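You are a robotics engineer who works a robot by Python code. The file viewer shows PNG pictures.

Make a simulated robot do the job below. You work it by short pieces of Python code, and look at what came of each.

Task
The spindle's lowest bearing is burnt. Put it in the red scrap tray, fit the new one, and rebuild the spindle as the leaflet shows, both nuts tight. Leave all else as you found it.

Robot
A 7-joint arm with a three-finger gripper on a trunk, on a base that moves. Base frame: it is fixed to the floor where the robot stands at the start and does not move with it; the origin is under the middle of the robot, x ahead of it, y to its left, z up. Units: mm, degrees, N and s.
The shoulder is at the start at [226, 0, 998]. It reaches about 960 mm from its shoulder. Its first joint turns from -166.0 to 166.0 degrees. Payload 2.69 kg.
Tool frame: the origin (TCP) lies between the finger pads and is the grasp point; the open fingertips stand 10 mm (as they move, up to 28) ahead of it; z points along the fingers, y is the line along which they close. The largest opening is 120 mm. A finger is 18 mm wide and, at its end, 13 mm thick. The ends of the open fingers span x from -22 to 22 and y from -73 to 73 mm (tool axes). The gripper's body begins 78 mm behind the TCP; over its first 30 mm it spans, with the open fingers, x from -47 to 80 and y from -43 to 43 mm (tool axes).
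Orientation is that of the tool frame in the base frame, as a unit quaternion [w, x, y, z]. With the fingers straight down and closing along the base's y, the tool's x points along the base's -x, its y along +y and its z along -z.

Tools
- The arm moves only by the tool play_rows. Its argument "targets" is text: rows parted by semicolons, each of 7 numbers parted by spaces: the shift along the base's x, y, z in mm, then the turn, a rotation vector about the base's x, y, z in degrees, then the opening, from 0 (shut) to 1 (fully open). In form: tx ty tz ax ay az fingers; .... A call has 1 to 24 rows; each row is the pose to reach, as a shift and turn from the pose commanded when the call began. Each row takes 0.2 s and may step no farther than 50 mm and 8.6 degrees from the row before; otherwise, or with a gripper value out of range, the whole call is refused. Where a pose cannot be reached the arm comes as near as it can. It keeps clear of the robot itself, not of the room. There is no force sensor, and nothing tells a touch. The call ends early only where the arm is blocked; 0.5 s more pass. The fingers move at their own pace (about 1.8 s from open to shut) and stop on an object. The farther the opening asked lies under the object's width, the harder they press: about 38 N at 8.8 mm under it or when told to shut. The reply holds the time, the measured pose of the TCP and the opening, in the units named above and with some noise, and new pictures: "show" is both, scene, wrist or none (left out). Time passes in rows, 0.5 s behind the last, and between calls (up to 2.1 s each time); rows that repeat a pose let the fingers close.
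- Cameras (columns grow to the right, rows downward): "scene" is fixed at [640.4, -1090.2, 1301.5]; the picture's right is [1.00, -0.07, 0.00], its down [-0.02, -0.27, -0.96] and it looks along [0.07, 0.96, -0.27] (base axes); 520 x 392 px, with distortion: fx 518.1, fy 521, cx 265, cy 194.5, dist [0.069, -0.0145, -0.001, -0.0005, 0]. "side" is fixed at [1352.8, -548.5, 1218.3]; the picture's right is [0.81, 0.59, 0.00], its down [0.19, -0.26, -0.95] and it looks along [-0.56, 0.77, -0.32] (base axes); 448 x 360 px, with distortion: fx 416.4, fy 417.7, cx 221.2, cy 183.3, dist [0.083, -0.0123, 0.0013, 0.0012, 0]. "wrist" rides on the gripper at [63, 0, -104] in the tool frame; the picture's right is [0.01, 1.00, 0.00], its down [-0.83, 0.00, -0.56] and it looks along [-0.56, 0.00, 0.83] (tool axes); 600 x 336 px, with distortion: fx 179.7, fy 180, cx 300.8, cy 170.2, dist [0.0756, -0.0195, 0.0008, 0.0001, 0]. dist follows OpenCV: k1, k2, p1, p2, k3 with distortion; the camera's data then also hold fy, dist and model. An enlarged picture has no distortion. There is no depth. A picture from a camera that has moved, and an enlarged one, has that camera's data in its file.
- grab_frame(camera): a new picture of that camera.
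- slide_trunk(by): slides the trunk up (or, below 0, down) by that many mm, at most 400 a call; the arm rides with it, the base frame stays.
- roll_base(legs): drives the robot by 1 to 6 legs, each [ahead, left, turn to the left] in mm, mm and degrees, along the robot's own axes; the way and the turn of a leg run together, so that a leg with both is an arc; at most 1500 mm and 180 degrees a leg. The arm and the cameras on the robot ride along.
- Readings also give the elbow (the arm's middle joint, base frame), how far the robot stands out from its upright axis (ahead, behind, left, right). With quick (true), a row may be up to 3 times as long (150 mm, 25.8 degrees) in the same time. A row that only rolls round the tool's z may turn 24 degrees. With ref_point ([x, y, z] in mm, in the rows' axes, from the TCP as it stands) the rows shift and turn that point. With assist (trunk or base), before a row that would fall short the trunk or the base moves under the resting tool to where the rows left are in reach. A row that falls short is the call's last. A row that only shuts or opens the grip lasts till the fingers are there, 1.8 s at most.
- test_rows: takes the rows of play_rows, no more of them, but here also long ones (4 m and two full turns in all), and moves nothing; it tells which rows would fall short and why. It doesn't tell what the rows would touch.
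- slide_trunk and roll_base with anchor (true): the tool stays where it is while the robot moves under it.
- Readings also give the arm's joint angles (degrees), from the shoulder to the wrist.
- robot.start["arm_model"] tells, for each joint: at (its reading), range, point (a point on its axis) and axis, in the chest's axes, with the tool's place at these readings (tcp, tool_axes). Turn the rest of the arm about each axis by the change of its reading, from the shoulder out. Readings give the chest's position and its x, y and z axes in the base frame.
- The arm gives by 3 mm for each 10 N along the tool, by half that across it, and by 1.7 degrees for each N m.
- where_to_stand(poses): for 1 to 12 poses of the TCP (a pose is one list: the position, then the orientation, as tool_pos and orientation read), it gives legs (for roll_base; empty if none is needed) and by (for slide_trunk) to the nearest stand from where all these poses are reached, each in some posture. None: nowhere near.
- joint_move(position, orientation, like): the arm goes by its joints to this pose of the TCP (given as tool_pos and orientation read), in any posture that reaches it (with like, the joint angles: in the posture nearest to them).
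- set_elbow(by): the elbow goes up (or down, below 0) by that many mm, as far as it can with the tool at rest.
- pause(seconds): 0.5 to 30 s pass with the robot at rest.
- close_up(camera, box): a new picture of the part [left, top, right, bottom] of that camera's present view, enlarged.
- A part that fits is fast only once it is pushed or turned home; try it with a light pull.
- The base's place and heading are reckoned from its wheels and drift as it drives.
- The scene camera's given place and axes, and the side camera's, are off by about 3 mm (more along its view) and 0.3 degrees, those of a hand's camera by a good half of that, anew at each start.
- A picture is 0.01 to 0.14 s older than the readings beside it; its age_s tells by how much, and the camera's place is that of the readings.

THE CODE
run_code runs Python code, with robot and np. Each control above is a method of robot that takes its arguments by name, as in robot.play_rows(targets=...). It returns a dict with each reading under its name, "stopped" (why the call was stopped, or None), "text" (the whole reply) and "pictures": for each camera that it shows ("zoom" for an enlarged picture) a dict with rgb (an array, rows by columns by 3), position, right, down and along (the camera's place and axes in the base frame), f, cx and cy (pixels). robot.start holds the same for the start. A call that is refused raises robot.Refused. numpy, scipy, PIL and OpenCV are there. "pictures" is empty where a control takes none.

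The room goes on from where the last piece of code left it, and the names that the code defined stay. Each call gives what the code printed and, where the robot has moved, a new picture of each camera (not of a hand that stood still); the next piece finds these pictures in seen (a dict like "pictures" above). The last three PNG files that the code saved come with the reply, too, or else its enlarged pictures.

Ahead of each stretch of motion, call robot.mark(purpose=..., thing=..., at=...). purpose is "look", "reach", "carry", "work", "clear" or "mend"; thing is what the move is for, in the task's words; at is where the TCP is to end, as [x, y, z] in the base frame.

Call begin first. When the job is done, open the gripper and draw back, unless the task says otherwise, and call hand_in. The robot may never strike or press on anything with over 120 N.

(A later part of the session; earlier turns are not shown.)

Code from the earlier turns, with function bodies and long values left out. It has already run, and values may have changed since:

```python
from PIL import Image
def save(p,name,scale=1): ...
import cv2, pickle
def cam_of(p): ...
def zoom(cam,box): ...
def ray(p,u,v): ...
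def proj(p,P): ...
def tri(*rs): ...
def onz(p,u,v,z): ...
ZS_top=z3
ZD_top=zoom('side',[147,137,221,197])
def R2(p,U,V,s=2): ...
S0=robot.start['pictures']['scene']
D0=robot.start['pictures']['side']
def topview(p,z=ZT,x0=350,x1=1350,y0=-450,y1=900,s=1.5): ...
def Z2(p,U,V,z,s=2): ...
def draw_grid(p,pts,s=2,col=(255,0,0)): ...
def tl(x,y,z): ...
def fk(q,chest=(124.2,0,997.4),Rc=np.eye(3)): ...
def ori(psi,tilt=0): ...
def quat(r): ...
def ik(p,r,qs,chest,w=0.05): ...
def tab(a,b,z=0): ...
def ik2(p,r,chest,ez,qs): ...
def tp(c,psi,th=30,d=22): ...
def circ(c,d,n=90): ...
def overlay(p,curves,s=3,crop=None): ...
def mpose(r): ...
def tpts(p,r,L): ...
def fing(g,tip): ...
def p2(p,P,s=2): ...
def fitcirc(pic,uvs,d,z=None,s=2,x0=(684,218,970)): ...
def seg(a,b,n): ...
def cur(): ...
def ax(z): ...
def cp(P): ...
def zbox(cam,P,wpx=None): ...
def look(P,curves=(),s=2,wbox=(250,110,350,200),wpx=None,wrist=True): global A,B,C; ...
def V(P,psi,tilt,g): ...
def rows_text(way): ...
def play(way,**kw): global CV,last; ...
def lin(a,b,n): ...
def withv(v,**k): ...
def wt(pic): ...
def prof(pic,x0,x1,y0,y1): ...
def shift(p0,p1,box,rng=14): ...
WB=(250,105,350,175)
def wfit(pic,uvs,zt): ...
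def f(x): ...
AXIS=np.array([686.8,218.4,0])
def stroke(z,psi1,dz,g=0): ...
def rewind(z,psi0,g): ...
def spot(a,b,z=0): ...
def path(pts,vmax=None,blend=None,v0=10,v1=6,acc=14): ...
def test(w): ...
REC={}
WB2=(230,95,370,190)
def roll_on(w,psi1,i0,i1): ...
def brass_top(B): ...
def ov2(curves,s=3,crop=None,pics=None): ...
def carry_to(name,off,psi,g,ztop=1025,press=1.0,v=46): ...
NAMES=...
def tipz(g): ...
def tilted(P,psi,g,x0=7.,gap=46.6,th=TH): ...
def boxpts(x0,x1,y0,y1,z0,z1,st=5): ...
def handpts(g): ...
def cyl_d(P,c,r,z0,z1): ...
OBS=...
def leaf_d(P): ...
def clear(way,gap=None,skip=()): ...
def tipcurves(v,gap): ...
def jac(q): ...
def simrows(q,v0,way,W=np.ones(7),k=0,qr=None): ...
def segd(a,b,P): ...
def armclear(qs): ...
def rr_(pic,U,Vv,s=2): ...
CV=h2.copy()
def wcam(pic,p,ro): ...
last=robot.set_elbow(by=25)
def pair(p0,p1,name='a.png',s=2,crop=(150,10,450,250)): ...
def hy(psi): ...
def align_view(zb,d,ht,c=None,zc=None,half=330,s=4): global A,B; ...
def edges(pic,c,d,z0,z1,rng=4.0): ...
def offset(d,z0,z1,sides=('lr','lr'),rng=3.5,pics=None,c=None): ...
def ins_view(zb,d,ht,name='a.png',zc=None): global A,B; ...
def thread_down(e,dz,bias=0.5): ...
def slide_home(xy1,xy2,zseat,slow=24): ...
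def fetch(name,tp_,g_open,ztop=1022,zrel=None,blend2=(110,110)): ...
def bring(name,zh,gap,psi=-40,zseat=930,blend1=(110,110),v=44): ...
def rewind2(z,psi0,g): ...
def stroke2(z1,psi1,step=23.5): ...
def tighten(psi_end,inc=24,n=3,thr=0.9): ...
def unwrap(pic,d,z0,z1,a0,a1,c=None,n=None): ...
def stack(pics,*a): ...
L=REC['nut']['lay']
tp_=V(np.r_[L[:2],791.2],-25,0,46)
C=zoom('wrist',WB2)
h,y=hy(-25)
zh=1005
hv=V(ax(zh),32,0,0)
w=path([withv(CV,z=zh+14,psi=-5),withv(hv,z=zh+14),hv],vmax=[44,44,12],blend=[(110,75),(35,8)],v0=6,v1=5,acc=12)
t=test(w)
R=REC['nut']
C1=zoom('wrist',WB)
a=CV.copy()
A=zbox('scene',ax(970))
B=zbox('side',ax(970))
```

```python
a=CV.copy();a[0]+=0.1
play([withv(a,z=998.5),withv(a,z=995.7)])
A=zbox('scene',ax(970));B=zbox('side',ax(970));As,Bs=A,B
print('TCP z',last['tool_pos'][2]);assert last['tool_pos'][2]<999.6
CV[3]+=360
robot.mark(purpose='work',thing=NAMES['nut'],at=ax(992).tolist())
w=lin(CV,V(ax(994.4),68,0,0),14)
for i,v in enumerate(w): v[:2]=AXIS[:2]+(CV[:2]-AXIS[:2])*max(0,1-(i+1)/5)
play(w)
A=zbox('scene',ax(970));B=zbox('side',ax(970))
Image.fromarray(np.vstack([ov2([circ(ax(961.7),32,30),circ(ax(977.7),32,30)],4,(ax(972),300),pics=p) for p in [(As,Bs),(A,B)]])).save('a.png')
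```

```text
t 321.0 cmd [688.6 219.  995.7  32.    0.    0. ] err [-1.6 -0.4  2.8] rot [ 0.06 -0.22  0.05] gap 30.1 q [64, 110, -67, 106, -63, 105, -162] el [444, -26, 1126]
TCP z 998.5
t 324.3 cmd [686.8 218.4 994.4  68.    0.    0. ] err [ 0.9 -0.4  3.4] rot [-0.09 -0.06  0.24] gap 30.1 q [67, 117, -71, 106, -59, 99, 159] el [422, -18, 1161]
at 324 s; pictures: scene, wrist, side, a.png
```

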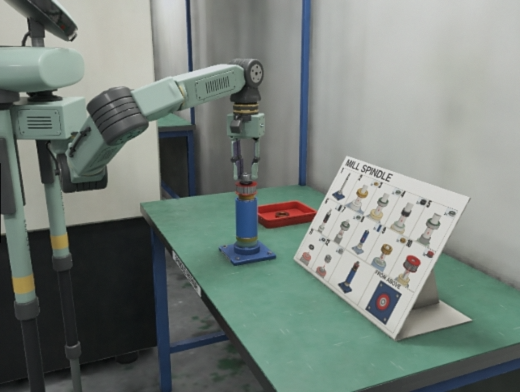

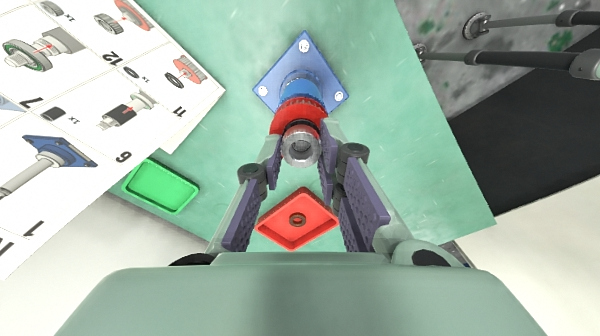

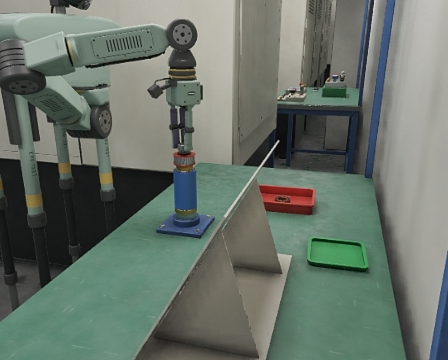

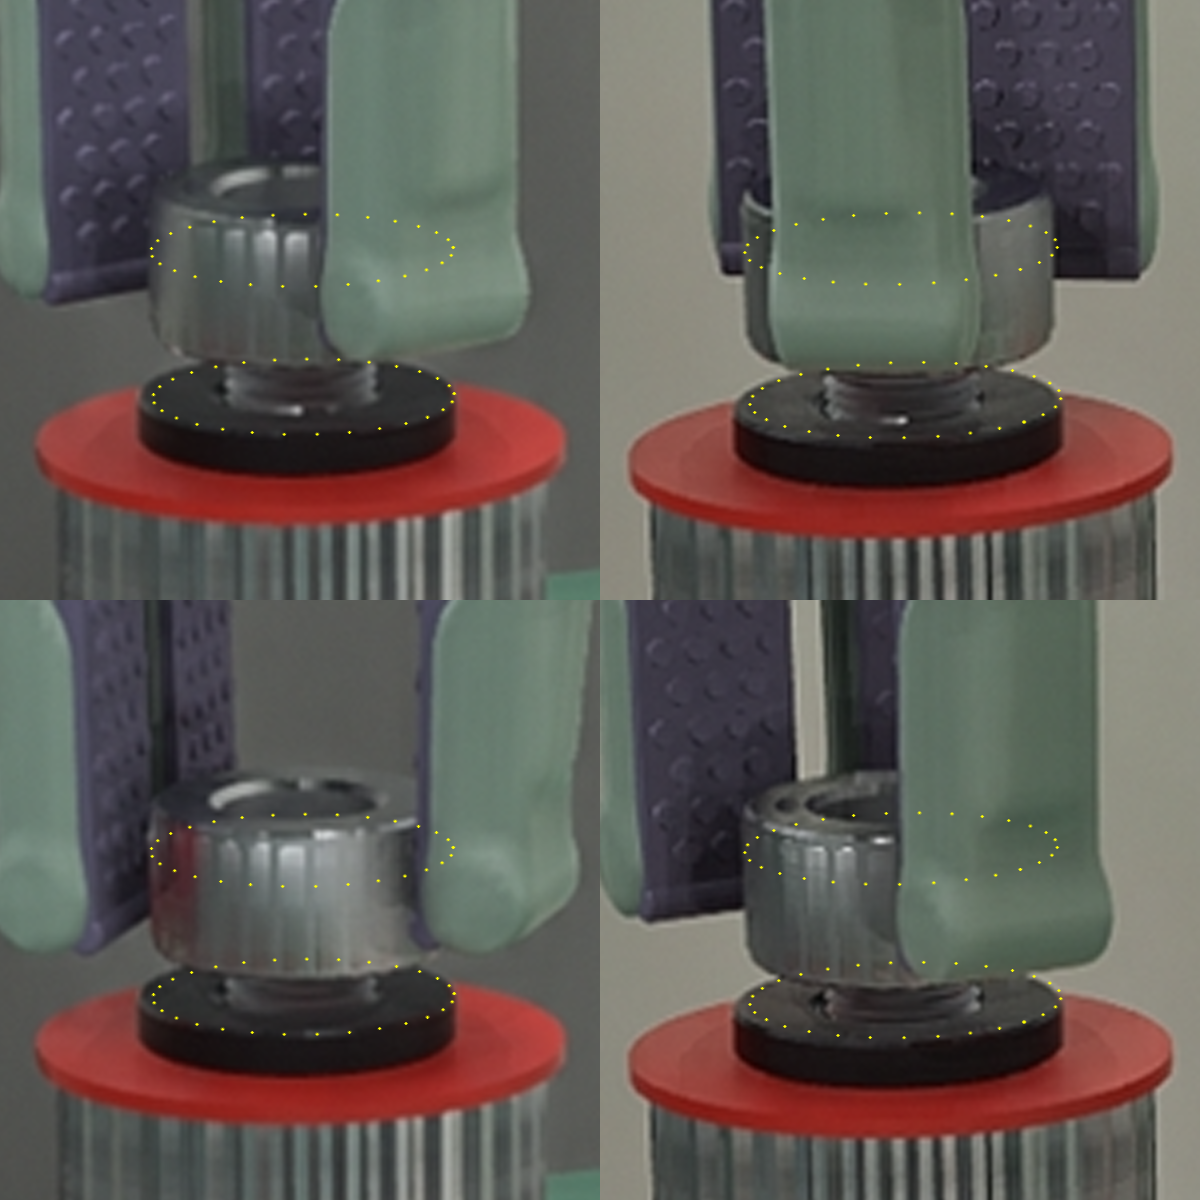

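```python
rewind2(997.3,392,42)
A=zbox('scene',ax(970));B=zbox('side',ax(970))
print(ZS_top['f'],ZD_top['f'],A['f'],B['f'])
cv=[circ(ax(961.7),32,30),circ(ax(977.7),32,30)]
Image.fromarray(np.vstack([ov2(cv,4,(ax(972),300),pics=p) for p in [(A,B),(ZS_top,ZD_top)]])).save('a.png')
Image.fromarray(np.clip(stack([ZS_top,A],32.4,958,990,-88,88).astype(float)*1.5,0,255).astype(np.uint8)).save('b.png')
```

```text
t 327.8 cmd [686.8 218.4 997.3 392.    0.   42. ] err [ 0.4 -0.8  1.1] rot [0.11 0.03 0.16] gap 42.0 q [63, 108, -66, 107, -65, 107, -161] el [450, -28, 1112]
3174.2 2495.4 3171.2 2519.4
at 328 s; pictures: scene, wrist, side, a.png, b.png
```

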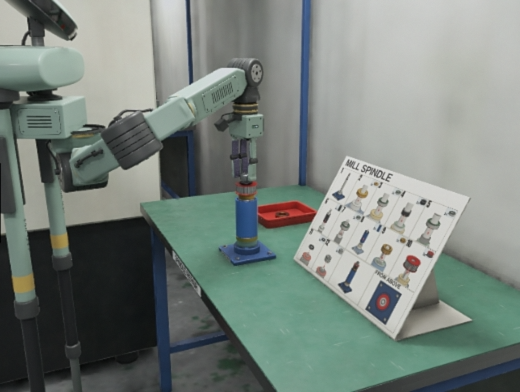

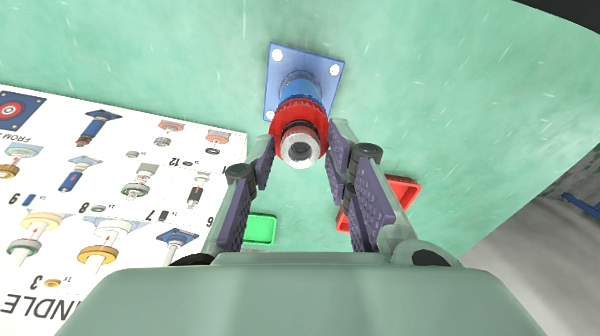

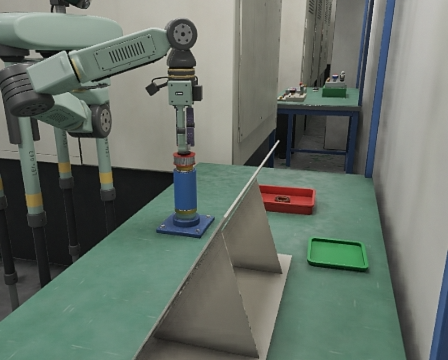

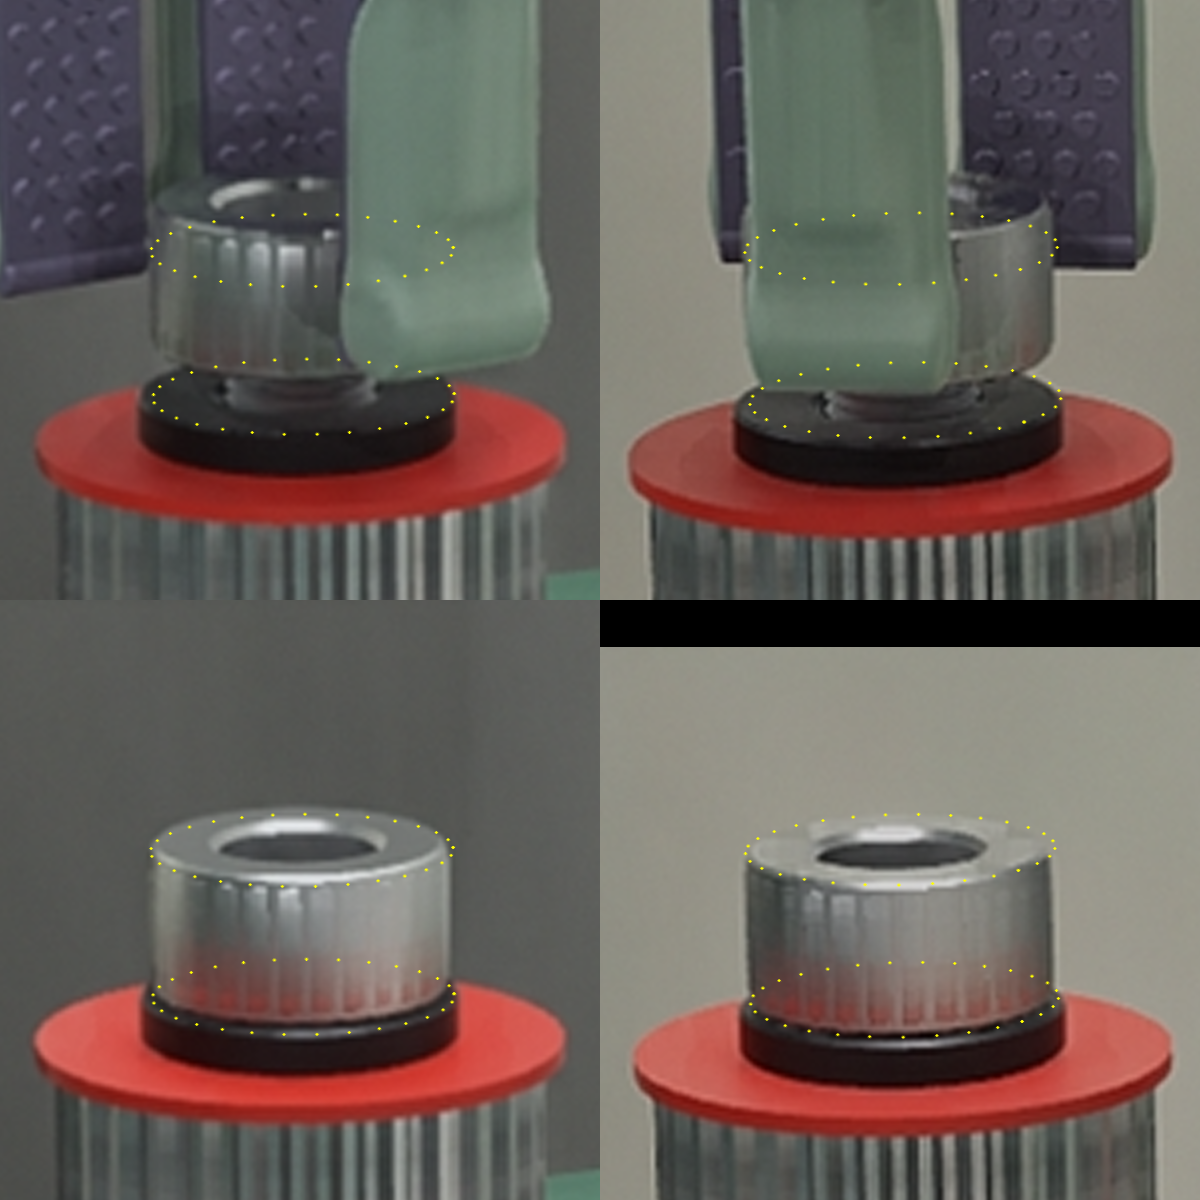

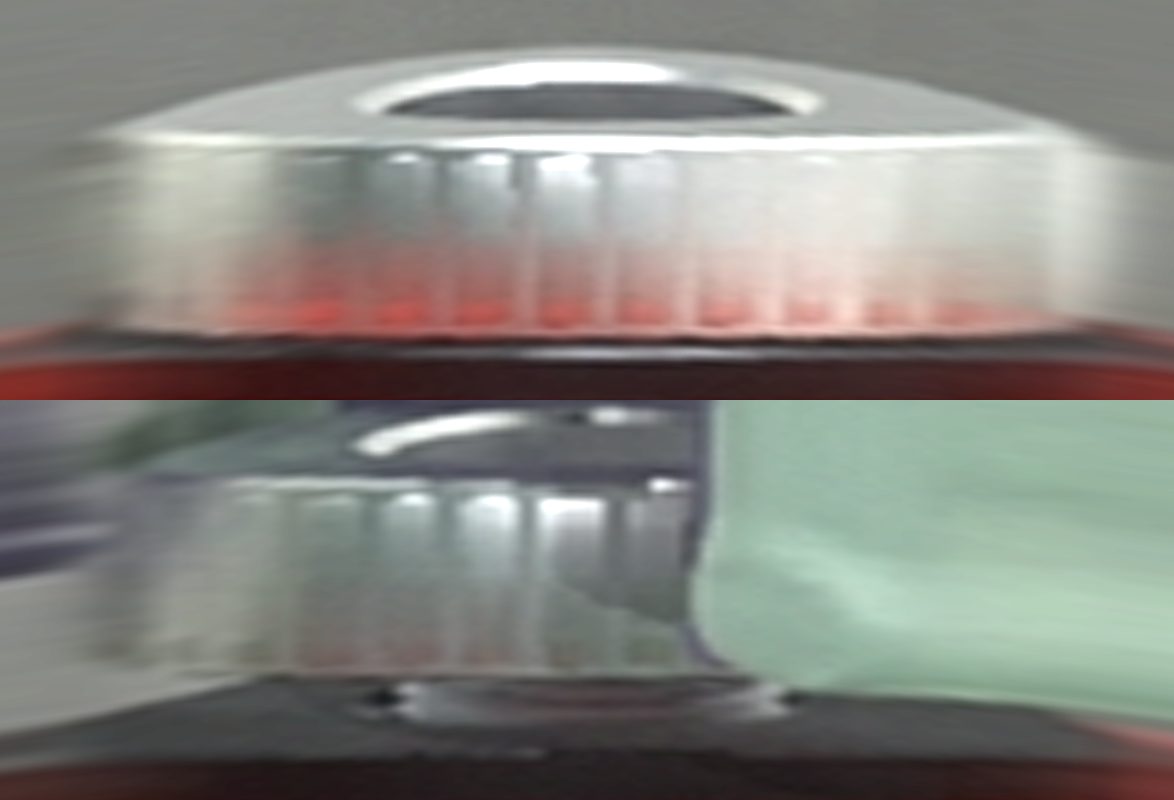

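```python
def nut_h(pic):
    u=unwrap(pic,32.4,958,990,-34,-8).astype(float).mean((1,2))
    u0=unwrap(Aref,32.4,958,990,-34,-8).astype(float).mean((1,2))
    t=u0[75:135]-u0[75:135].mean()
    sc=[np.corrcoef(t,u[75+k:135+k])[0,1] for k in range(-5,75)]
    k=int(np.argmax(sc))-5;return round(4.65-k*0.08,2),round(max(sc),2)
Aref=A;print(nut_h(A),nut_h(ZS_top))
for z1,z2 in [(995.2,995.9),(993.9,994.5),(992.7,993.2)]:
    stroke2(z1,68);rewind2(z2,392,42)
    A=zbox('scene',ax(970));hgt=nut_h(A);print(hgt)
    if hgt[0]<1.5: break
B=zbox('side',ax(970))
Image.fromarray(np.vstack([ov2(cv,4,(ax(972),300),pics=p) for p in [(A,B),(ZS_top,ZD_top)]])).save('a.png')
Image.fromarray(np.clip(stack([ZS_top,A],32.4,958,990,-88,88).astype(float)*1.5,0,255).astype(np.uint8)).save('b.png')
```

```text
(4.65, np.float64(1.0)) (1.69, np.float64(0.78))
t 331.9 cmd [686.8 218.4 995.2  68.    0.    0. ] err [0.  0.4 0. ] rot [ 0.1   0.06 -0.43] gap 29.5 q [67, 117, -72, 107, -58, 98, 159] el [422, -20, 1164]
t 335.6 cmd [686.8 218.4 995.9 392.    0.   42. ] err [0.9 0.5 0. ] rot [ 0.09 -0.33  0.05] gap 42.3 q [62, 106, -64, 107, -66, 109, -160] el [456, -28, 1102]
(3.29, np.float64(0.99))
t 339.8 cmd [686.8 218.4 993.9  68.    0.    0. ] err [0.7 0.  1.3] rot [-0.16  0.03 -0.17] gap 29.8 q [67, 118, -72, 107, -58, 98, 158] el [417, -17, 1165]
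t 343.5 cmd [686.8 218.4 994.5 392.    0.   42. ] err [0.1 1.1 0.6] rot [0.11 0.03 0.05] gap 41.9 q [62, 106, -64, 107, -66, 109, -160] el [451, -28, 1101]
(1.93, np.float64(0.97))
t 347.6 cmd [686.8 218.4 992.7  68.    0.    0. ] err [-0.1  0.3  0.8] rot [ 0.06 -0.1  -0.02] gap 30.0 q [68, 118, -72, 107, -58, 97, 158] el [419, -20, 1167]
t 351.3 cmd [686.8 218.4 993.2 392.    0.   42. ] err [ 0.2 -0.5 -0.5] rot [ 0.14 -0.08  0.05] gap 42.0 q [62, 106, -65, 107, -66, 108, -160] el [457, -29, 1103]
(0.57, np.float64(0.97))
at 351 s; pictures: scene, wrist, side, a.png, b.png
```

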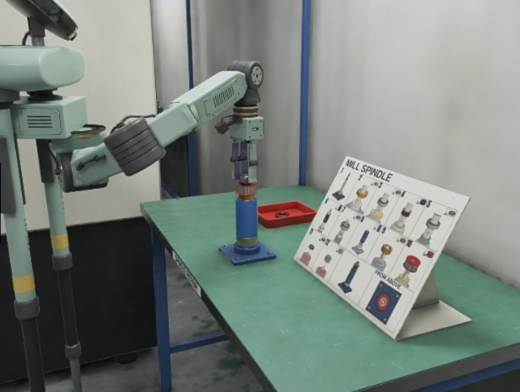

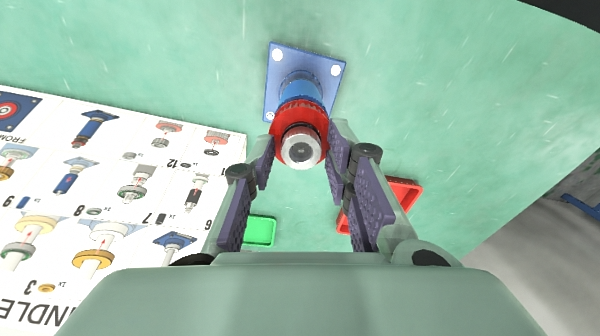

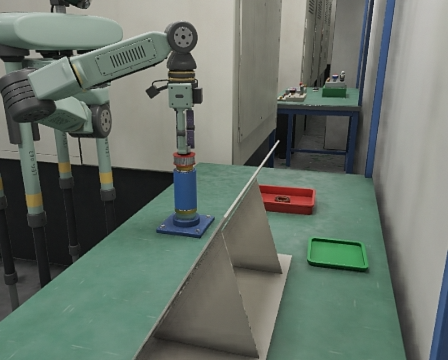

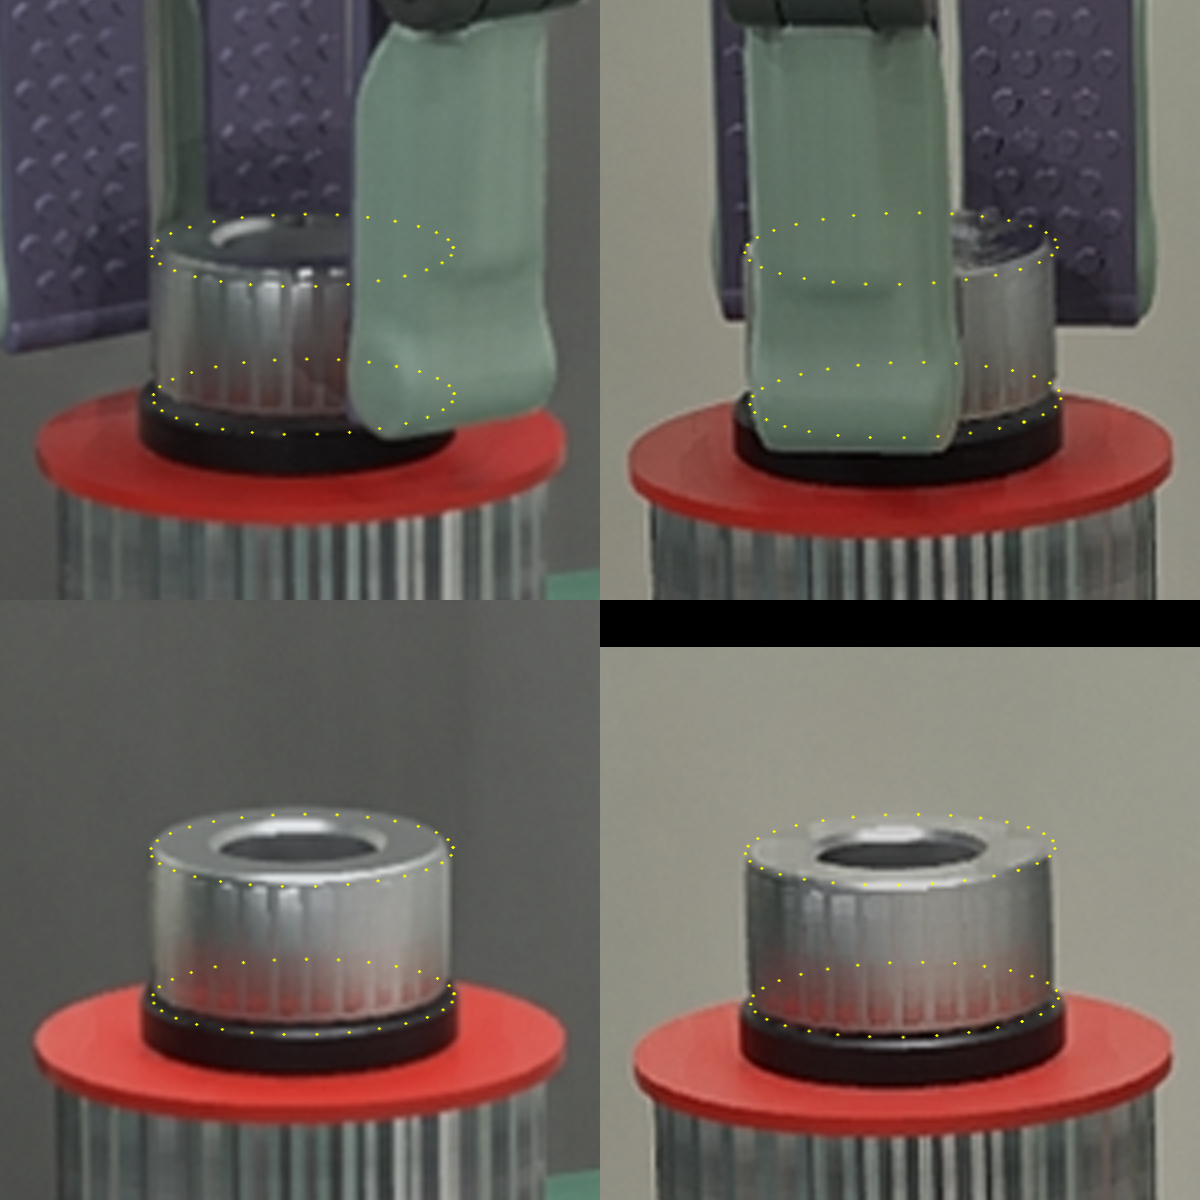

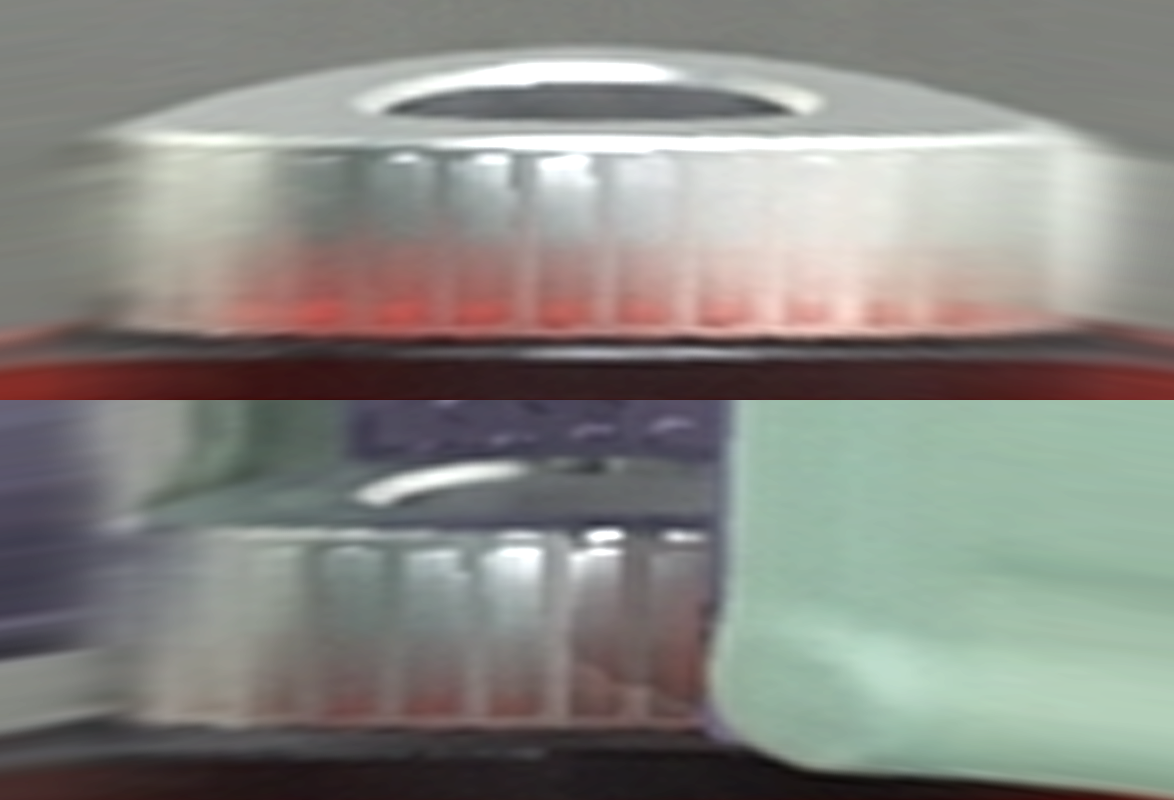

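```python
a=withv(CV,g=0)
w=[a]+[V(ax(z),p,0,0) for z,p in [(993.1,370),(993,347),(992.9,324),(992.8,301),(992.7,280),(992.6,262),(992.6,248),(992.6,238),(992.6,230)]]
play(w)
def avg(cam,P,n=3):
    ps=[zbox(cam,P) for i in range(n)];q=dict(ps[0]);q['rgb']=np.mean([p['rgb'] for p in ps],0).astype(np.uint8);return q
At1=avg('scene',ax(970));Bt1=avg('side',ax(970));print(nut_h(At1))
Image.fromarray(np.clip(stack([ZS_top,At1],32.4,958,984,-88,88).astype(float)*1.5,0,255).astype(np.uint8)).save('a.png')
Image.fromarray(np.clip(stack([ZD_top,Bt1],32.4,958,984,-88,88).astype(float)*1.5,0,255).astype(np.uint8)).save('b.png')
Ct1=zoom('wrist',WB);save(Ct1,'c.png',2)
```

```text
t 354.3 cmd [686.8 218.4 992.6 230.    0.    0. ] err [ 0.4 -0.2 -0.1] rot [ 0.35 -0.21  0.31] gap 30.0 q [67, 115, -71, 107, -60, 99, -3] el [426, -22, 1150]
(0.09, np.float64(0.69))
at 354 s; pictures: scene, wrist, side, a.png, b.png, c.png
```

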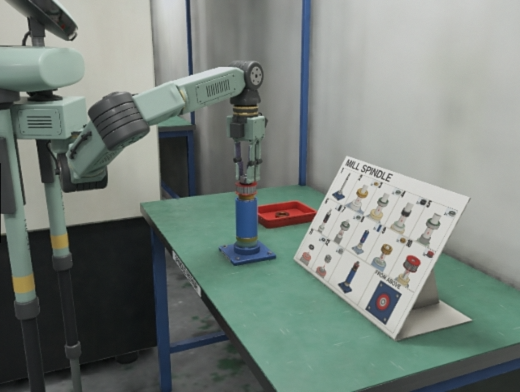

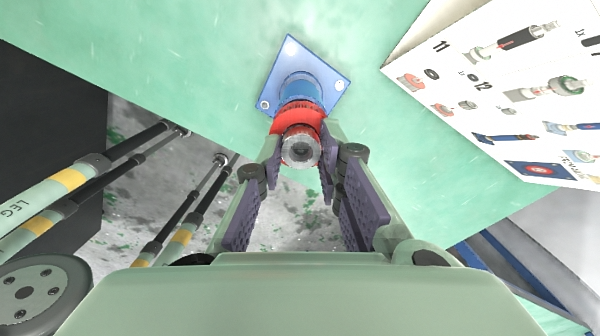

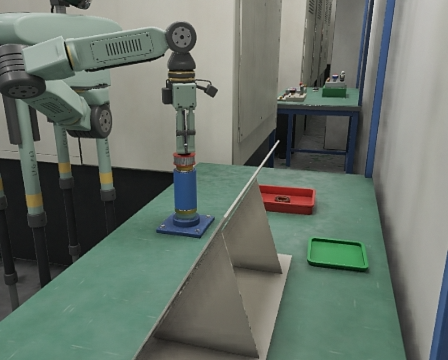

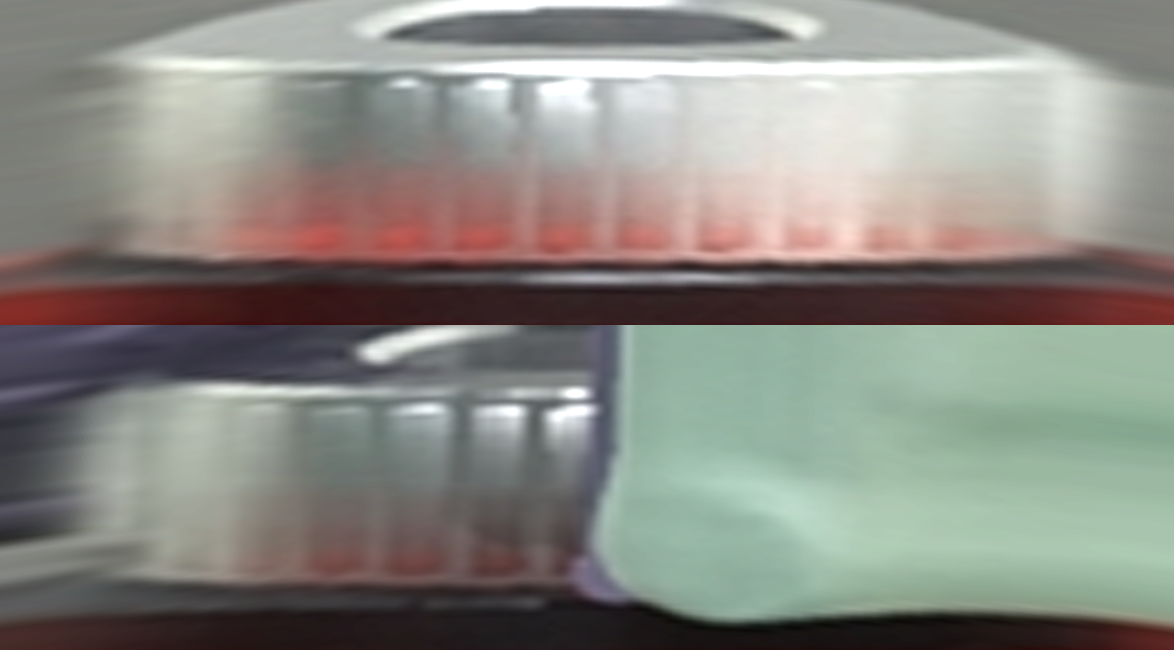

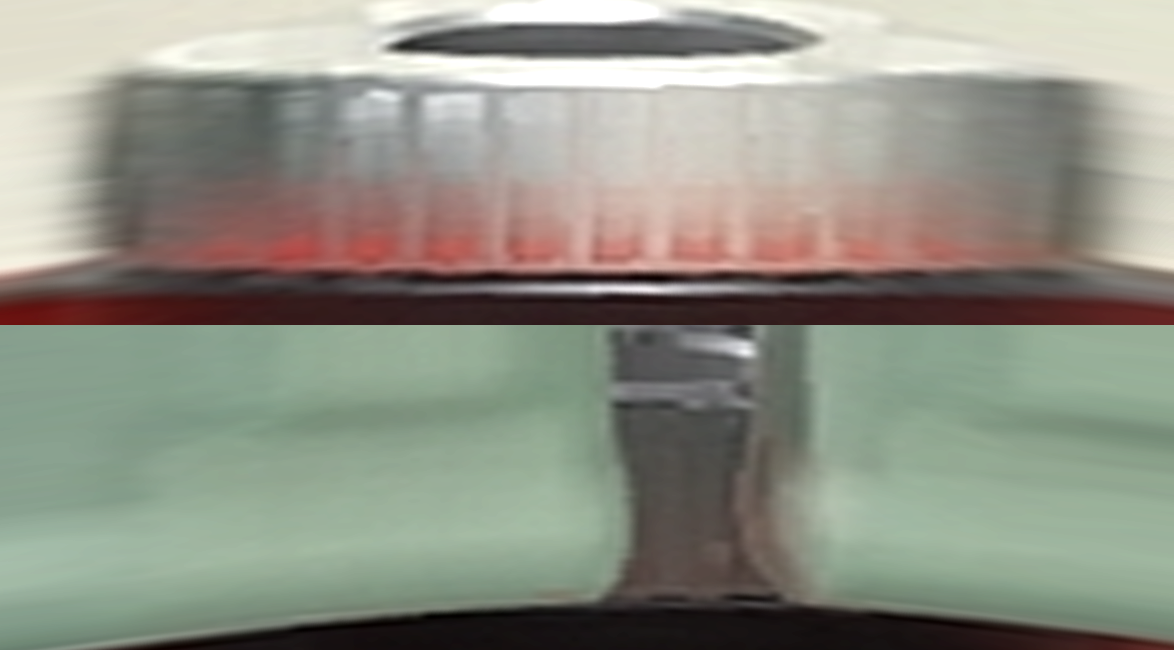

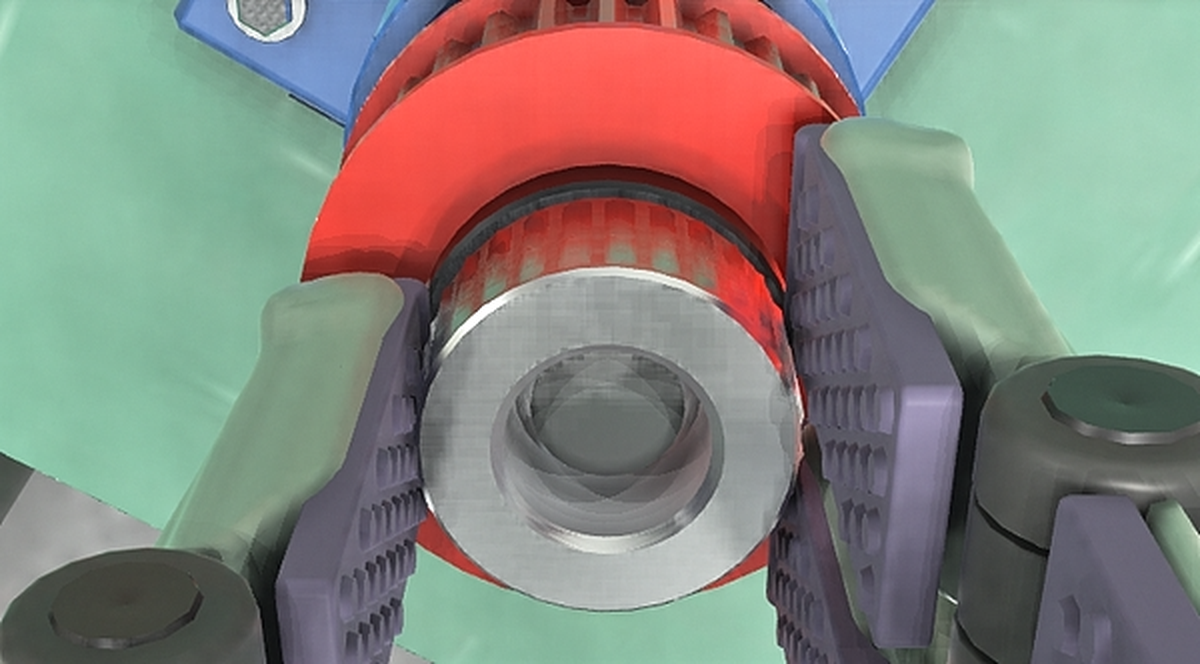

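```python
play(lin(CV,withv(CV,psi=212),3))
At2=avg('scene',ax(970));print(nut_h(At2))
Image.fromarray(np.clip(stack([ZS_top,At1,At2],32.4,958,984,-88,88).astype(float)*1.5,0,255).astype(np.uint8)).save('a.png')
Ct2=zoom('wrist',WB);pair(Ct1,Ct2,'c.png',s=3,crop=(200,70,410,320))
```

```text
t 355.2 cmd [686.8 218.4 992.6 212.    0.    0. ] err [ 0.4  0.3 -1. ] rot [-0.   -0.    0.63] gap 30.0 q [66, 115, -70, 107, -60, 100, 15] el [429, -22, 1151]
(1.45, np.float64(0.75))
at 355 s; pictures: scene, wrist, side, a.png, c.png
```

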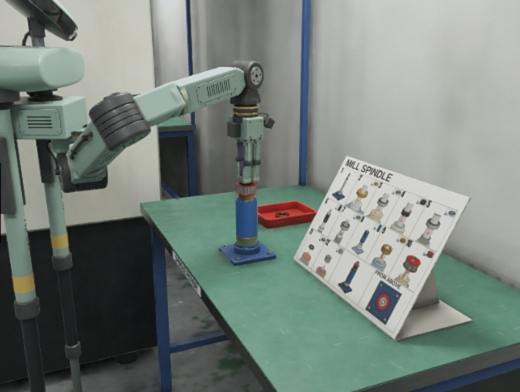

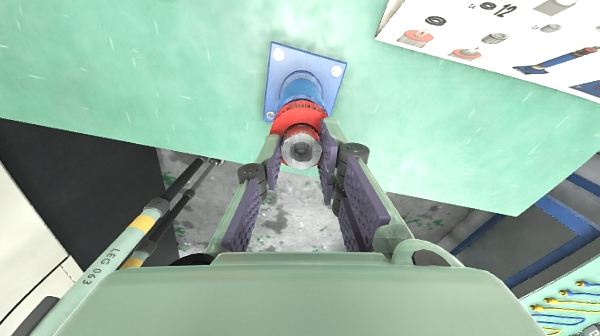

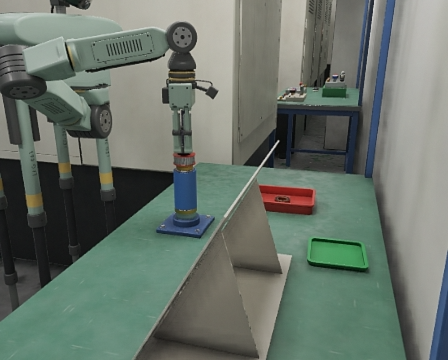

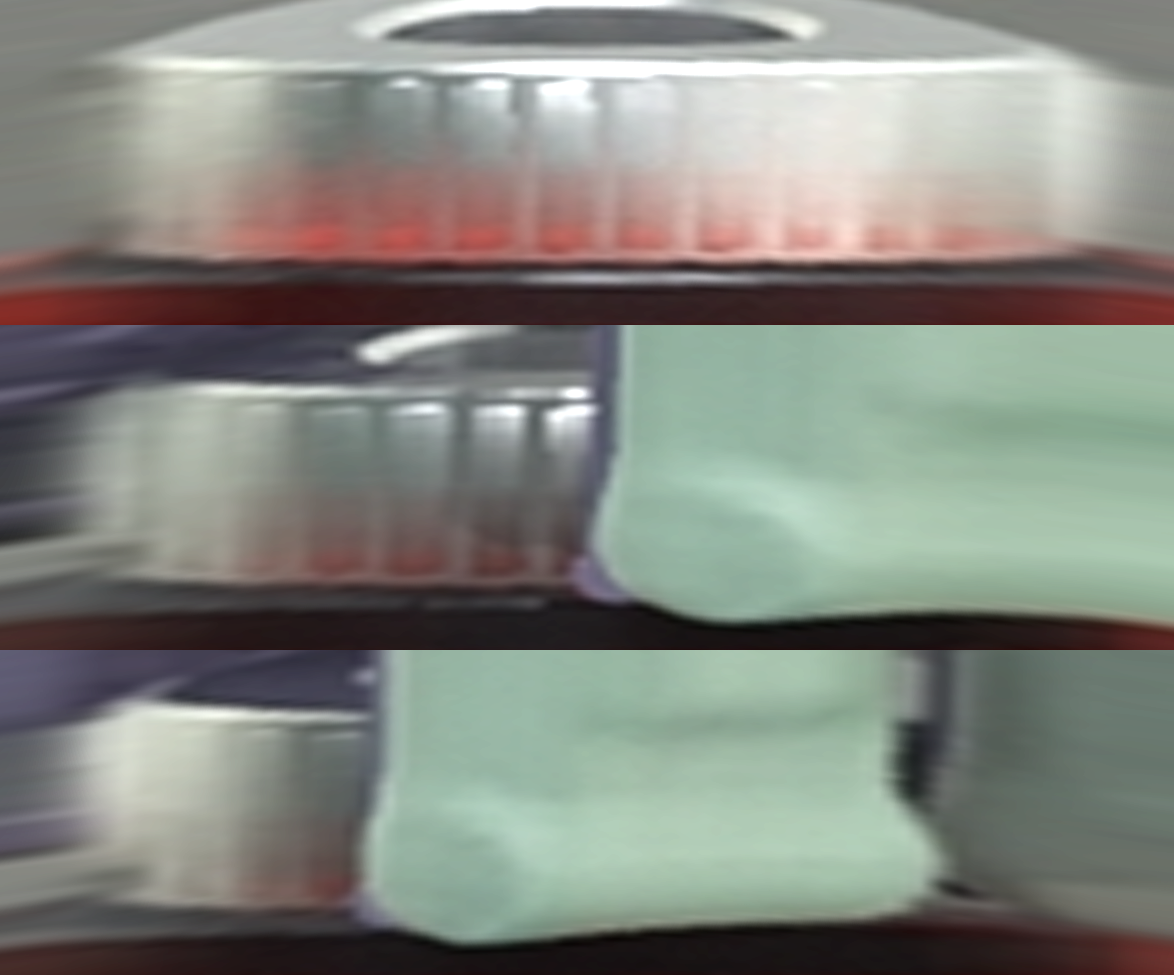

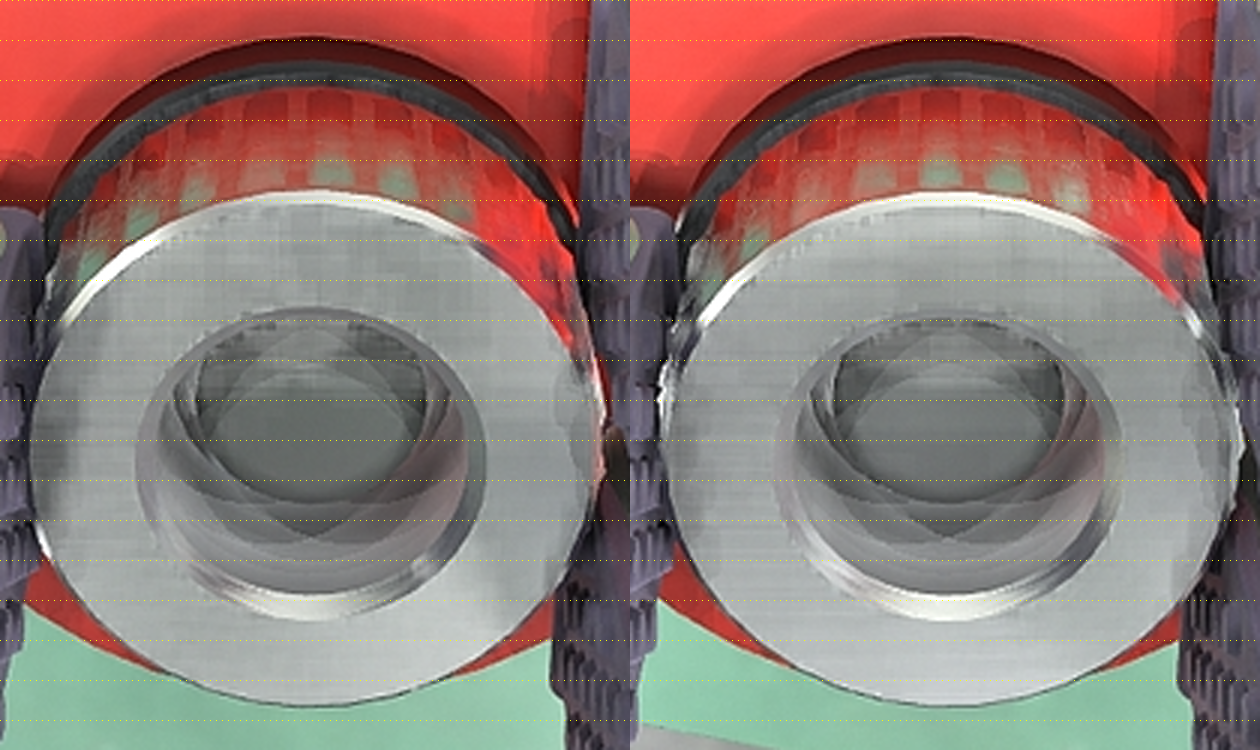

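```python
play(lin(CV,withv(CV,psi=203),2))
Ct3=zoom('wrist',WB)
ims=[cv2.resize(p['rgb'][85:160,200:410],None,fx=5,fy=5,interpolation=cv2.INTER_CUBIC) for p in (Ct1,Ct2,Ct3)]
im=np.vstack(ims)
for x in range(0,im.shape[1],50): im[::5,x]=(255,255,0)
Image.fromarray(im).save('c.png')
```

```text
t 355.9 cmd [686.8 218.4 992.6 203.    0.    0. ] err [ 0.6 -0.1 -1. ] rot [ 0.14 -0.09  0.77] gap 30.0 q [66, 115, -70, 107, -60, 99, 24] el [426, -21, 1151]
at 356 s; pictures: scene, wrist, side, c.png
```

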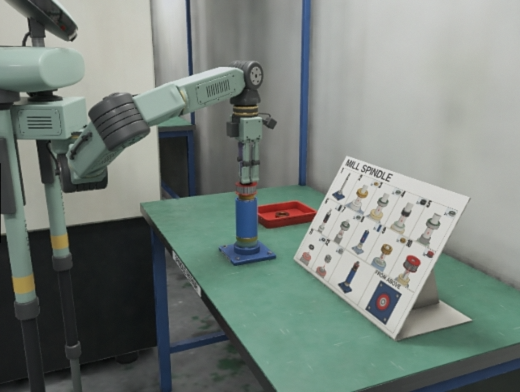

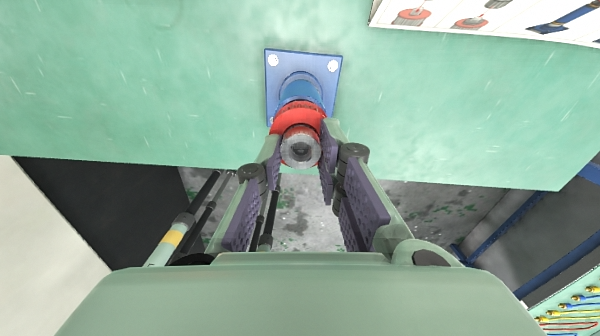

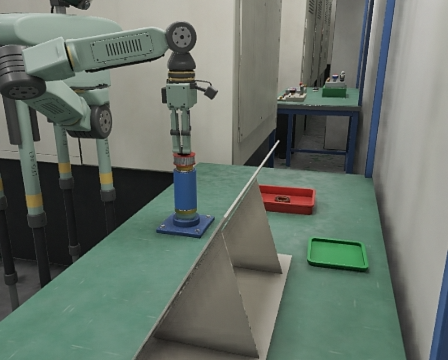

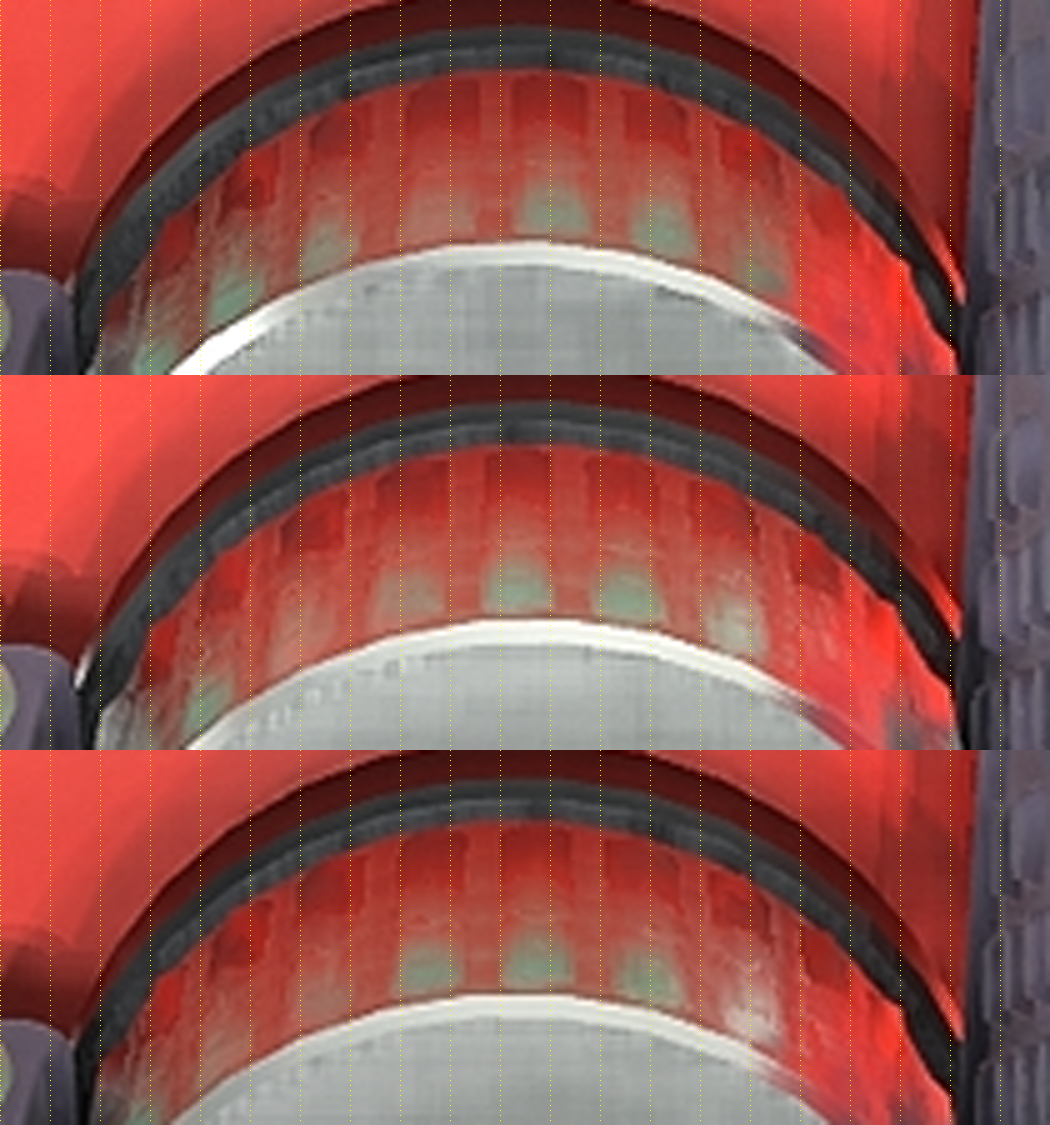

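```python
end=V([585,200,1075],203,0,110)
robot.mark(purpose='clear',thing=NAMES['nut'],at=end[:3].tolist())
play([withv(CV,g=44)])
w=path([withv(CV,z=1055,g=70),end],vmax=[30,40],blend=[(22,40)],v0=8,v1=6)
t=test(w);print(len(w),t,clear(w));assert 'every row' in t
play(w)
A=avg('scene',ax(970));B=avg('side',ax(970))
Image.fromarray(np.clip(np.vstack([stack([ZS_top,A],32.4,958,984,-88,88),stack([ZD_top,B],32.4,958,984,-88,88)]).astype(float)*1.3,0,255).astype(np.uint8)).save('a.png')
S1=robot.grab_frame(camera='scene')['pictures']['scene'];D1=robot.grab_frame(camera='side')['pictures']['side']
Image.fromarray(cv2.resize(np.hstack([S0['rgb'],S1['rgb']]),None,fx=1.6,fy=1.6,interpolation=cv2.INTER_CUBIC)).save('b.png')
Image.fromarray(cv2.resize(np.hstack([D0['rgb'],D1['rgb']]),None,fx=1.8,fy=1.8,interpolation=cv2.INTER_CUBIC)).save('c.png')
```

```text
t 356.5 cmd [686.8 218.4 992.6 203.    0.   44. ] err [-1.6  0.7  0.2] rot [ 0.07 -0.34  0.18] gap 44.4 q [67, 115, -70, 107, -60, 99, 25] el [423, -20, 1149]
7 every row is in reach {'shaft25': 40.3, 'shaft19': 17.8, 'shaft16': 14.6, 'key': 23.8, 'pulley': 14.6}
t 358.4 cmd [ 585.  200. 1075.  203.    0.  110.] err [-0.8  1.   3.5] rot [-0.02  0.11  0.18] gap 109.6 q [77, 115, -51, 113, -49, 111, 30] el [363, -42, 1162]
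at 358 s; pictures: scene, wrist, side, a.png, b.png, c.png
```

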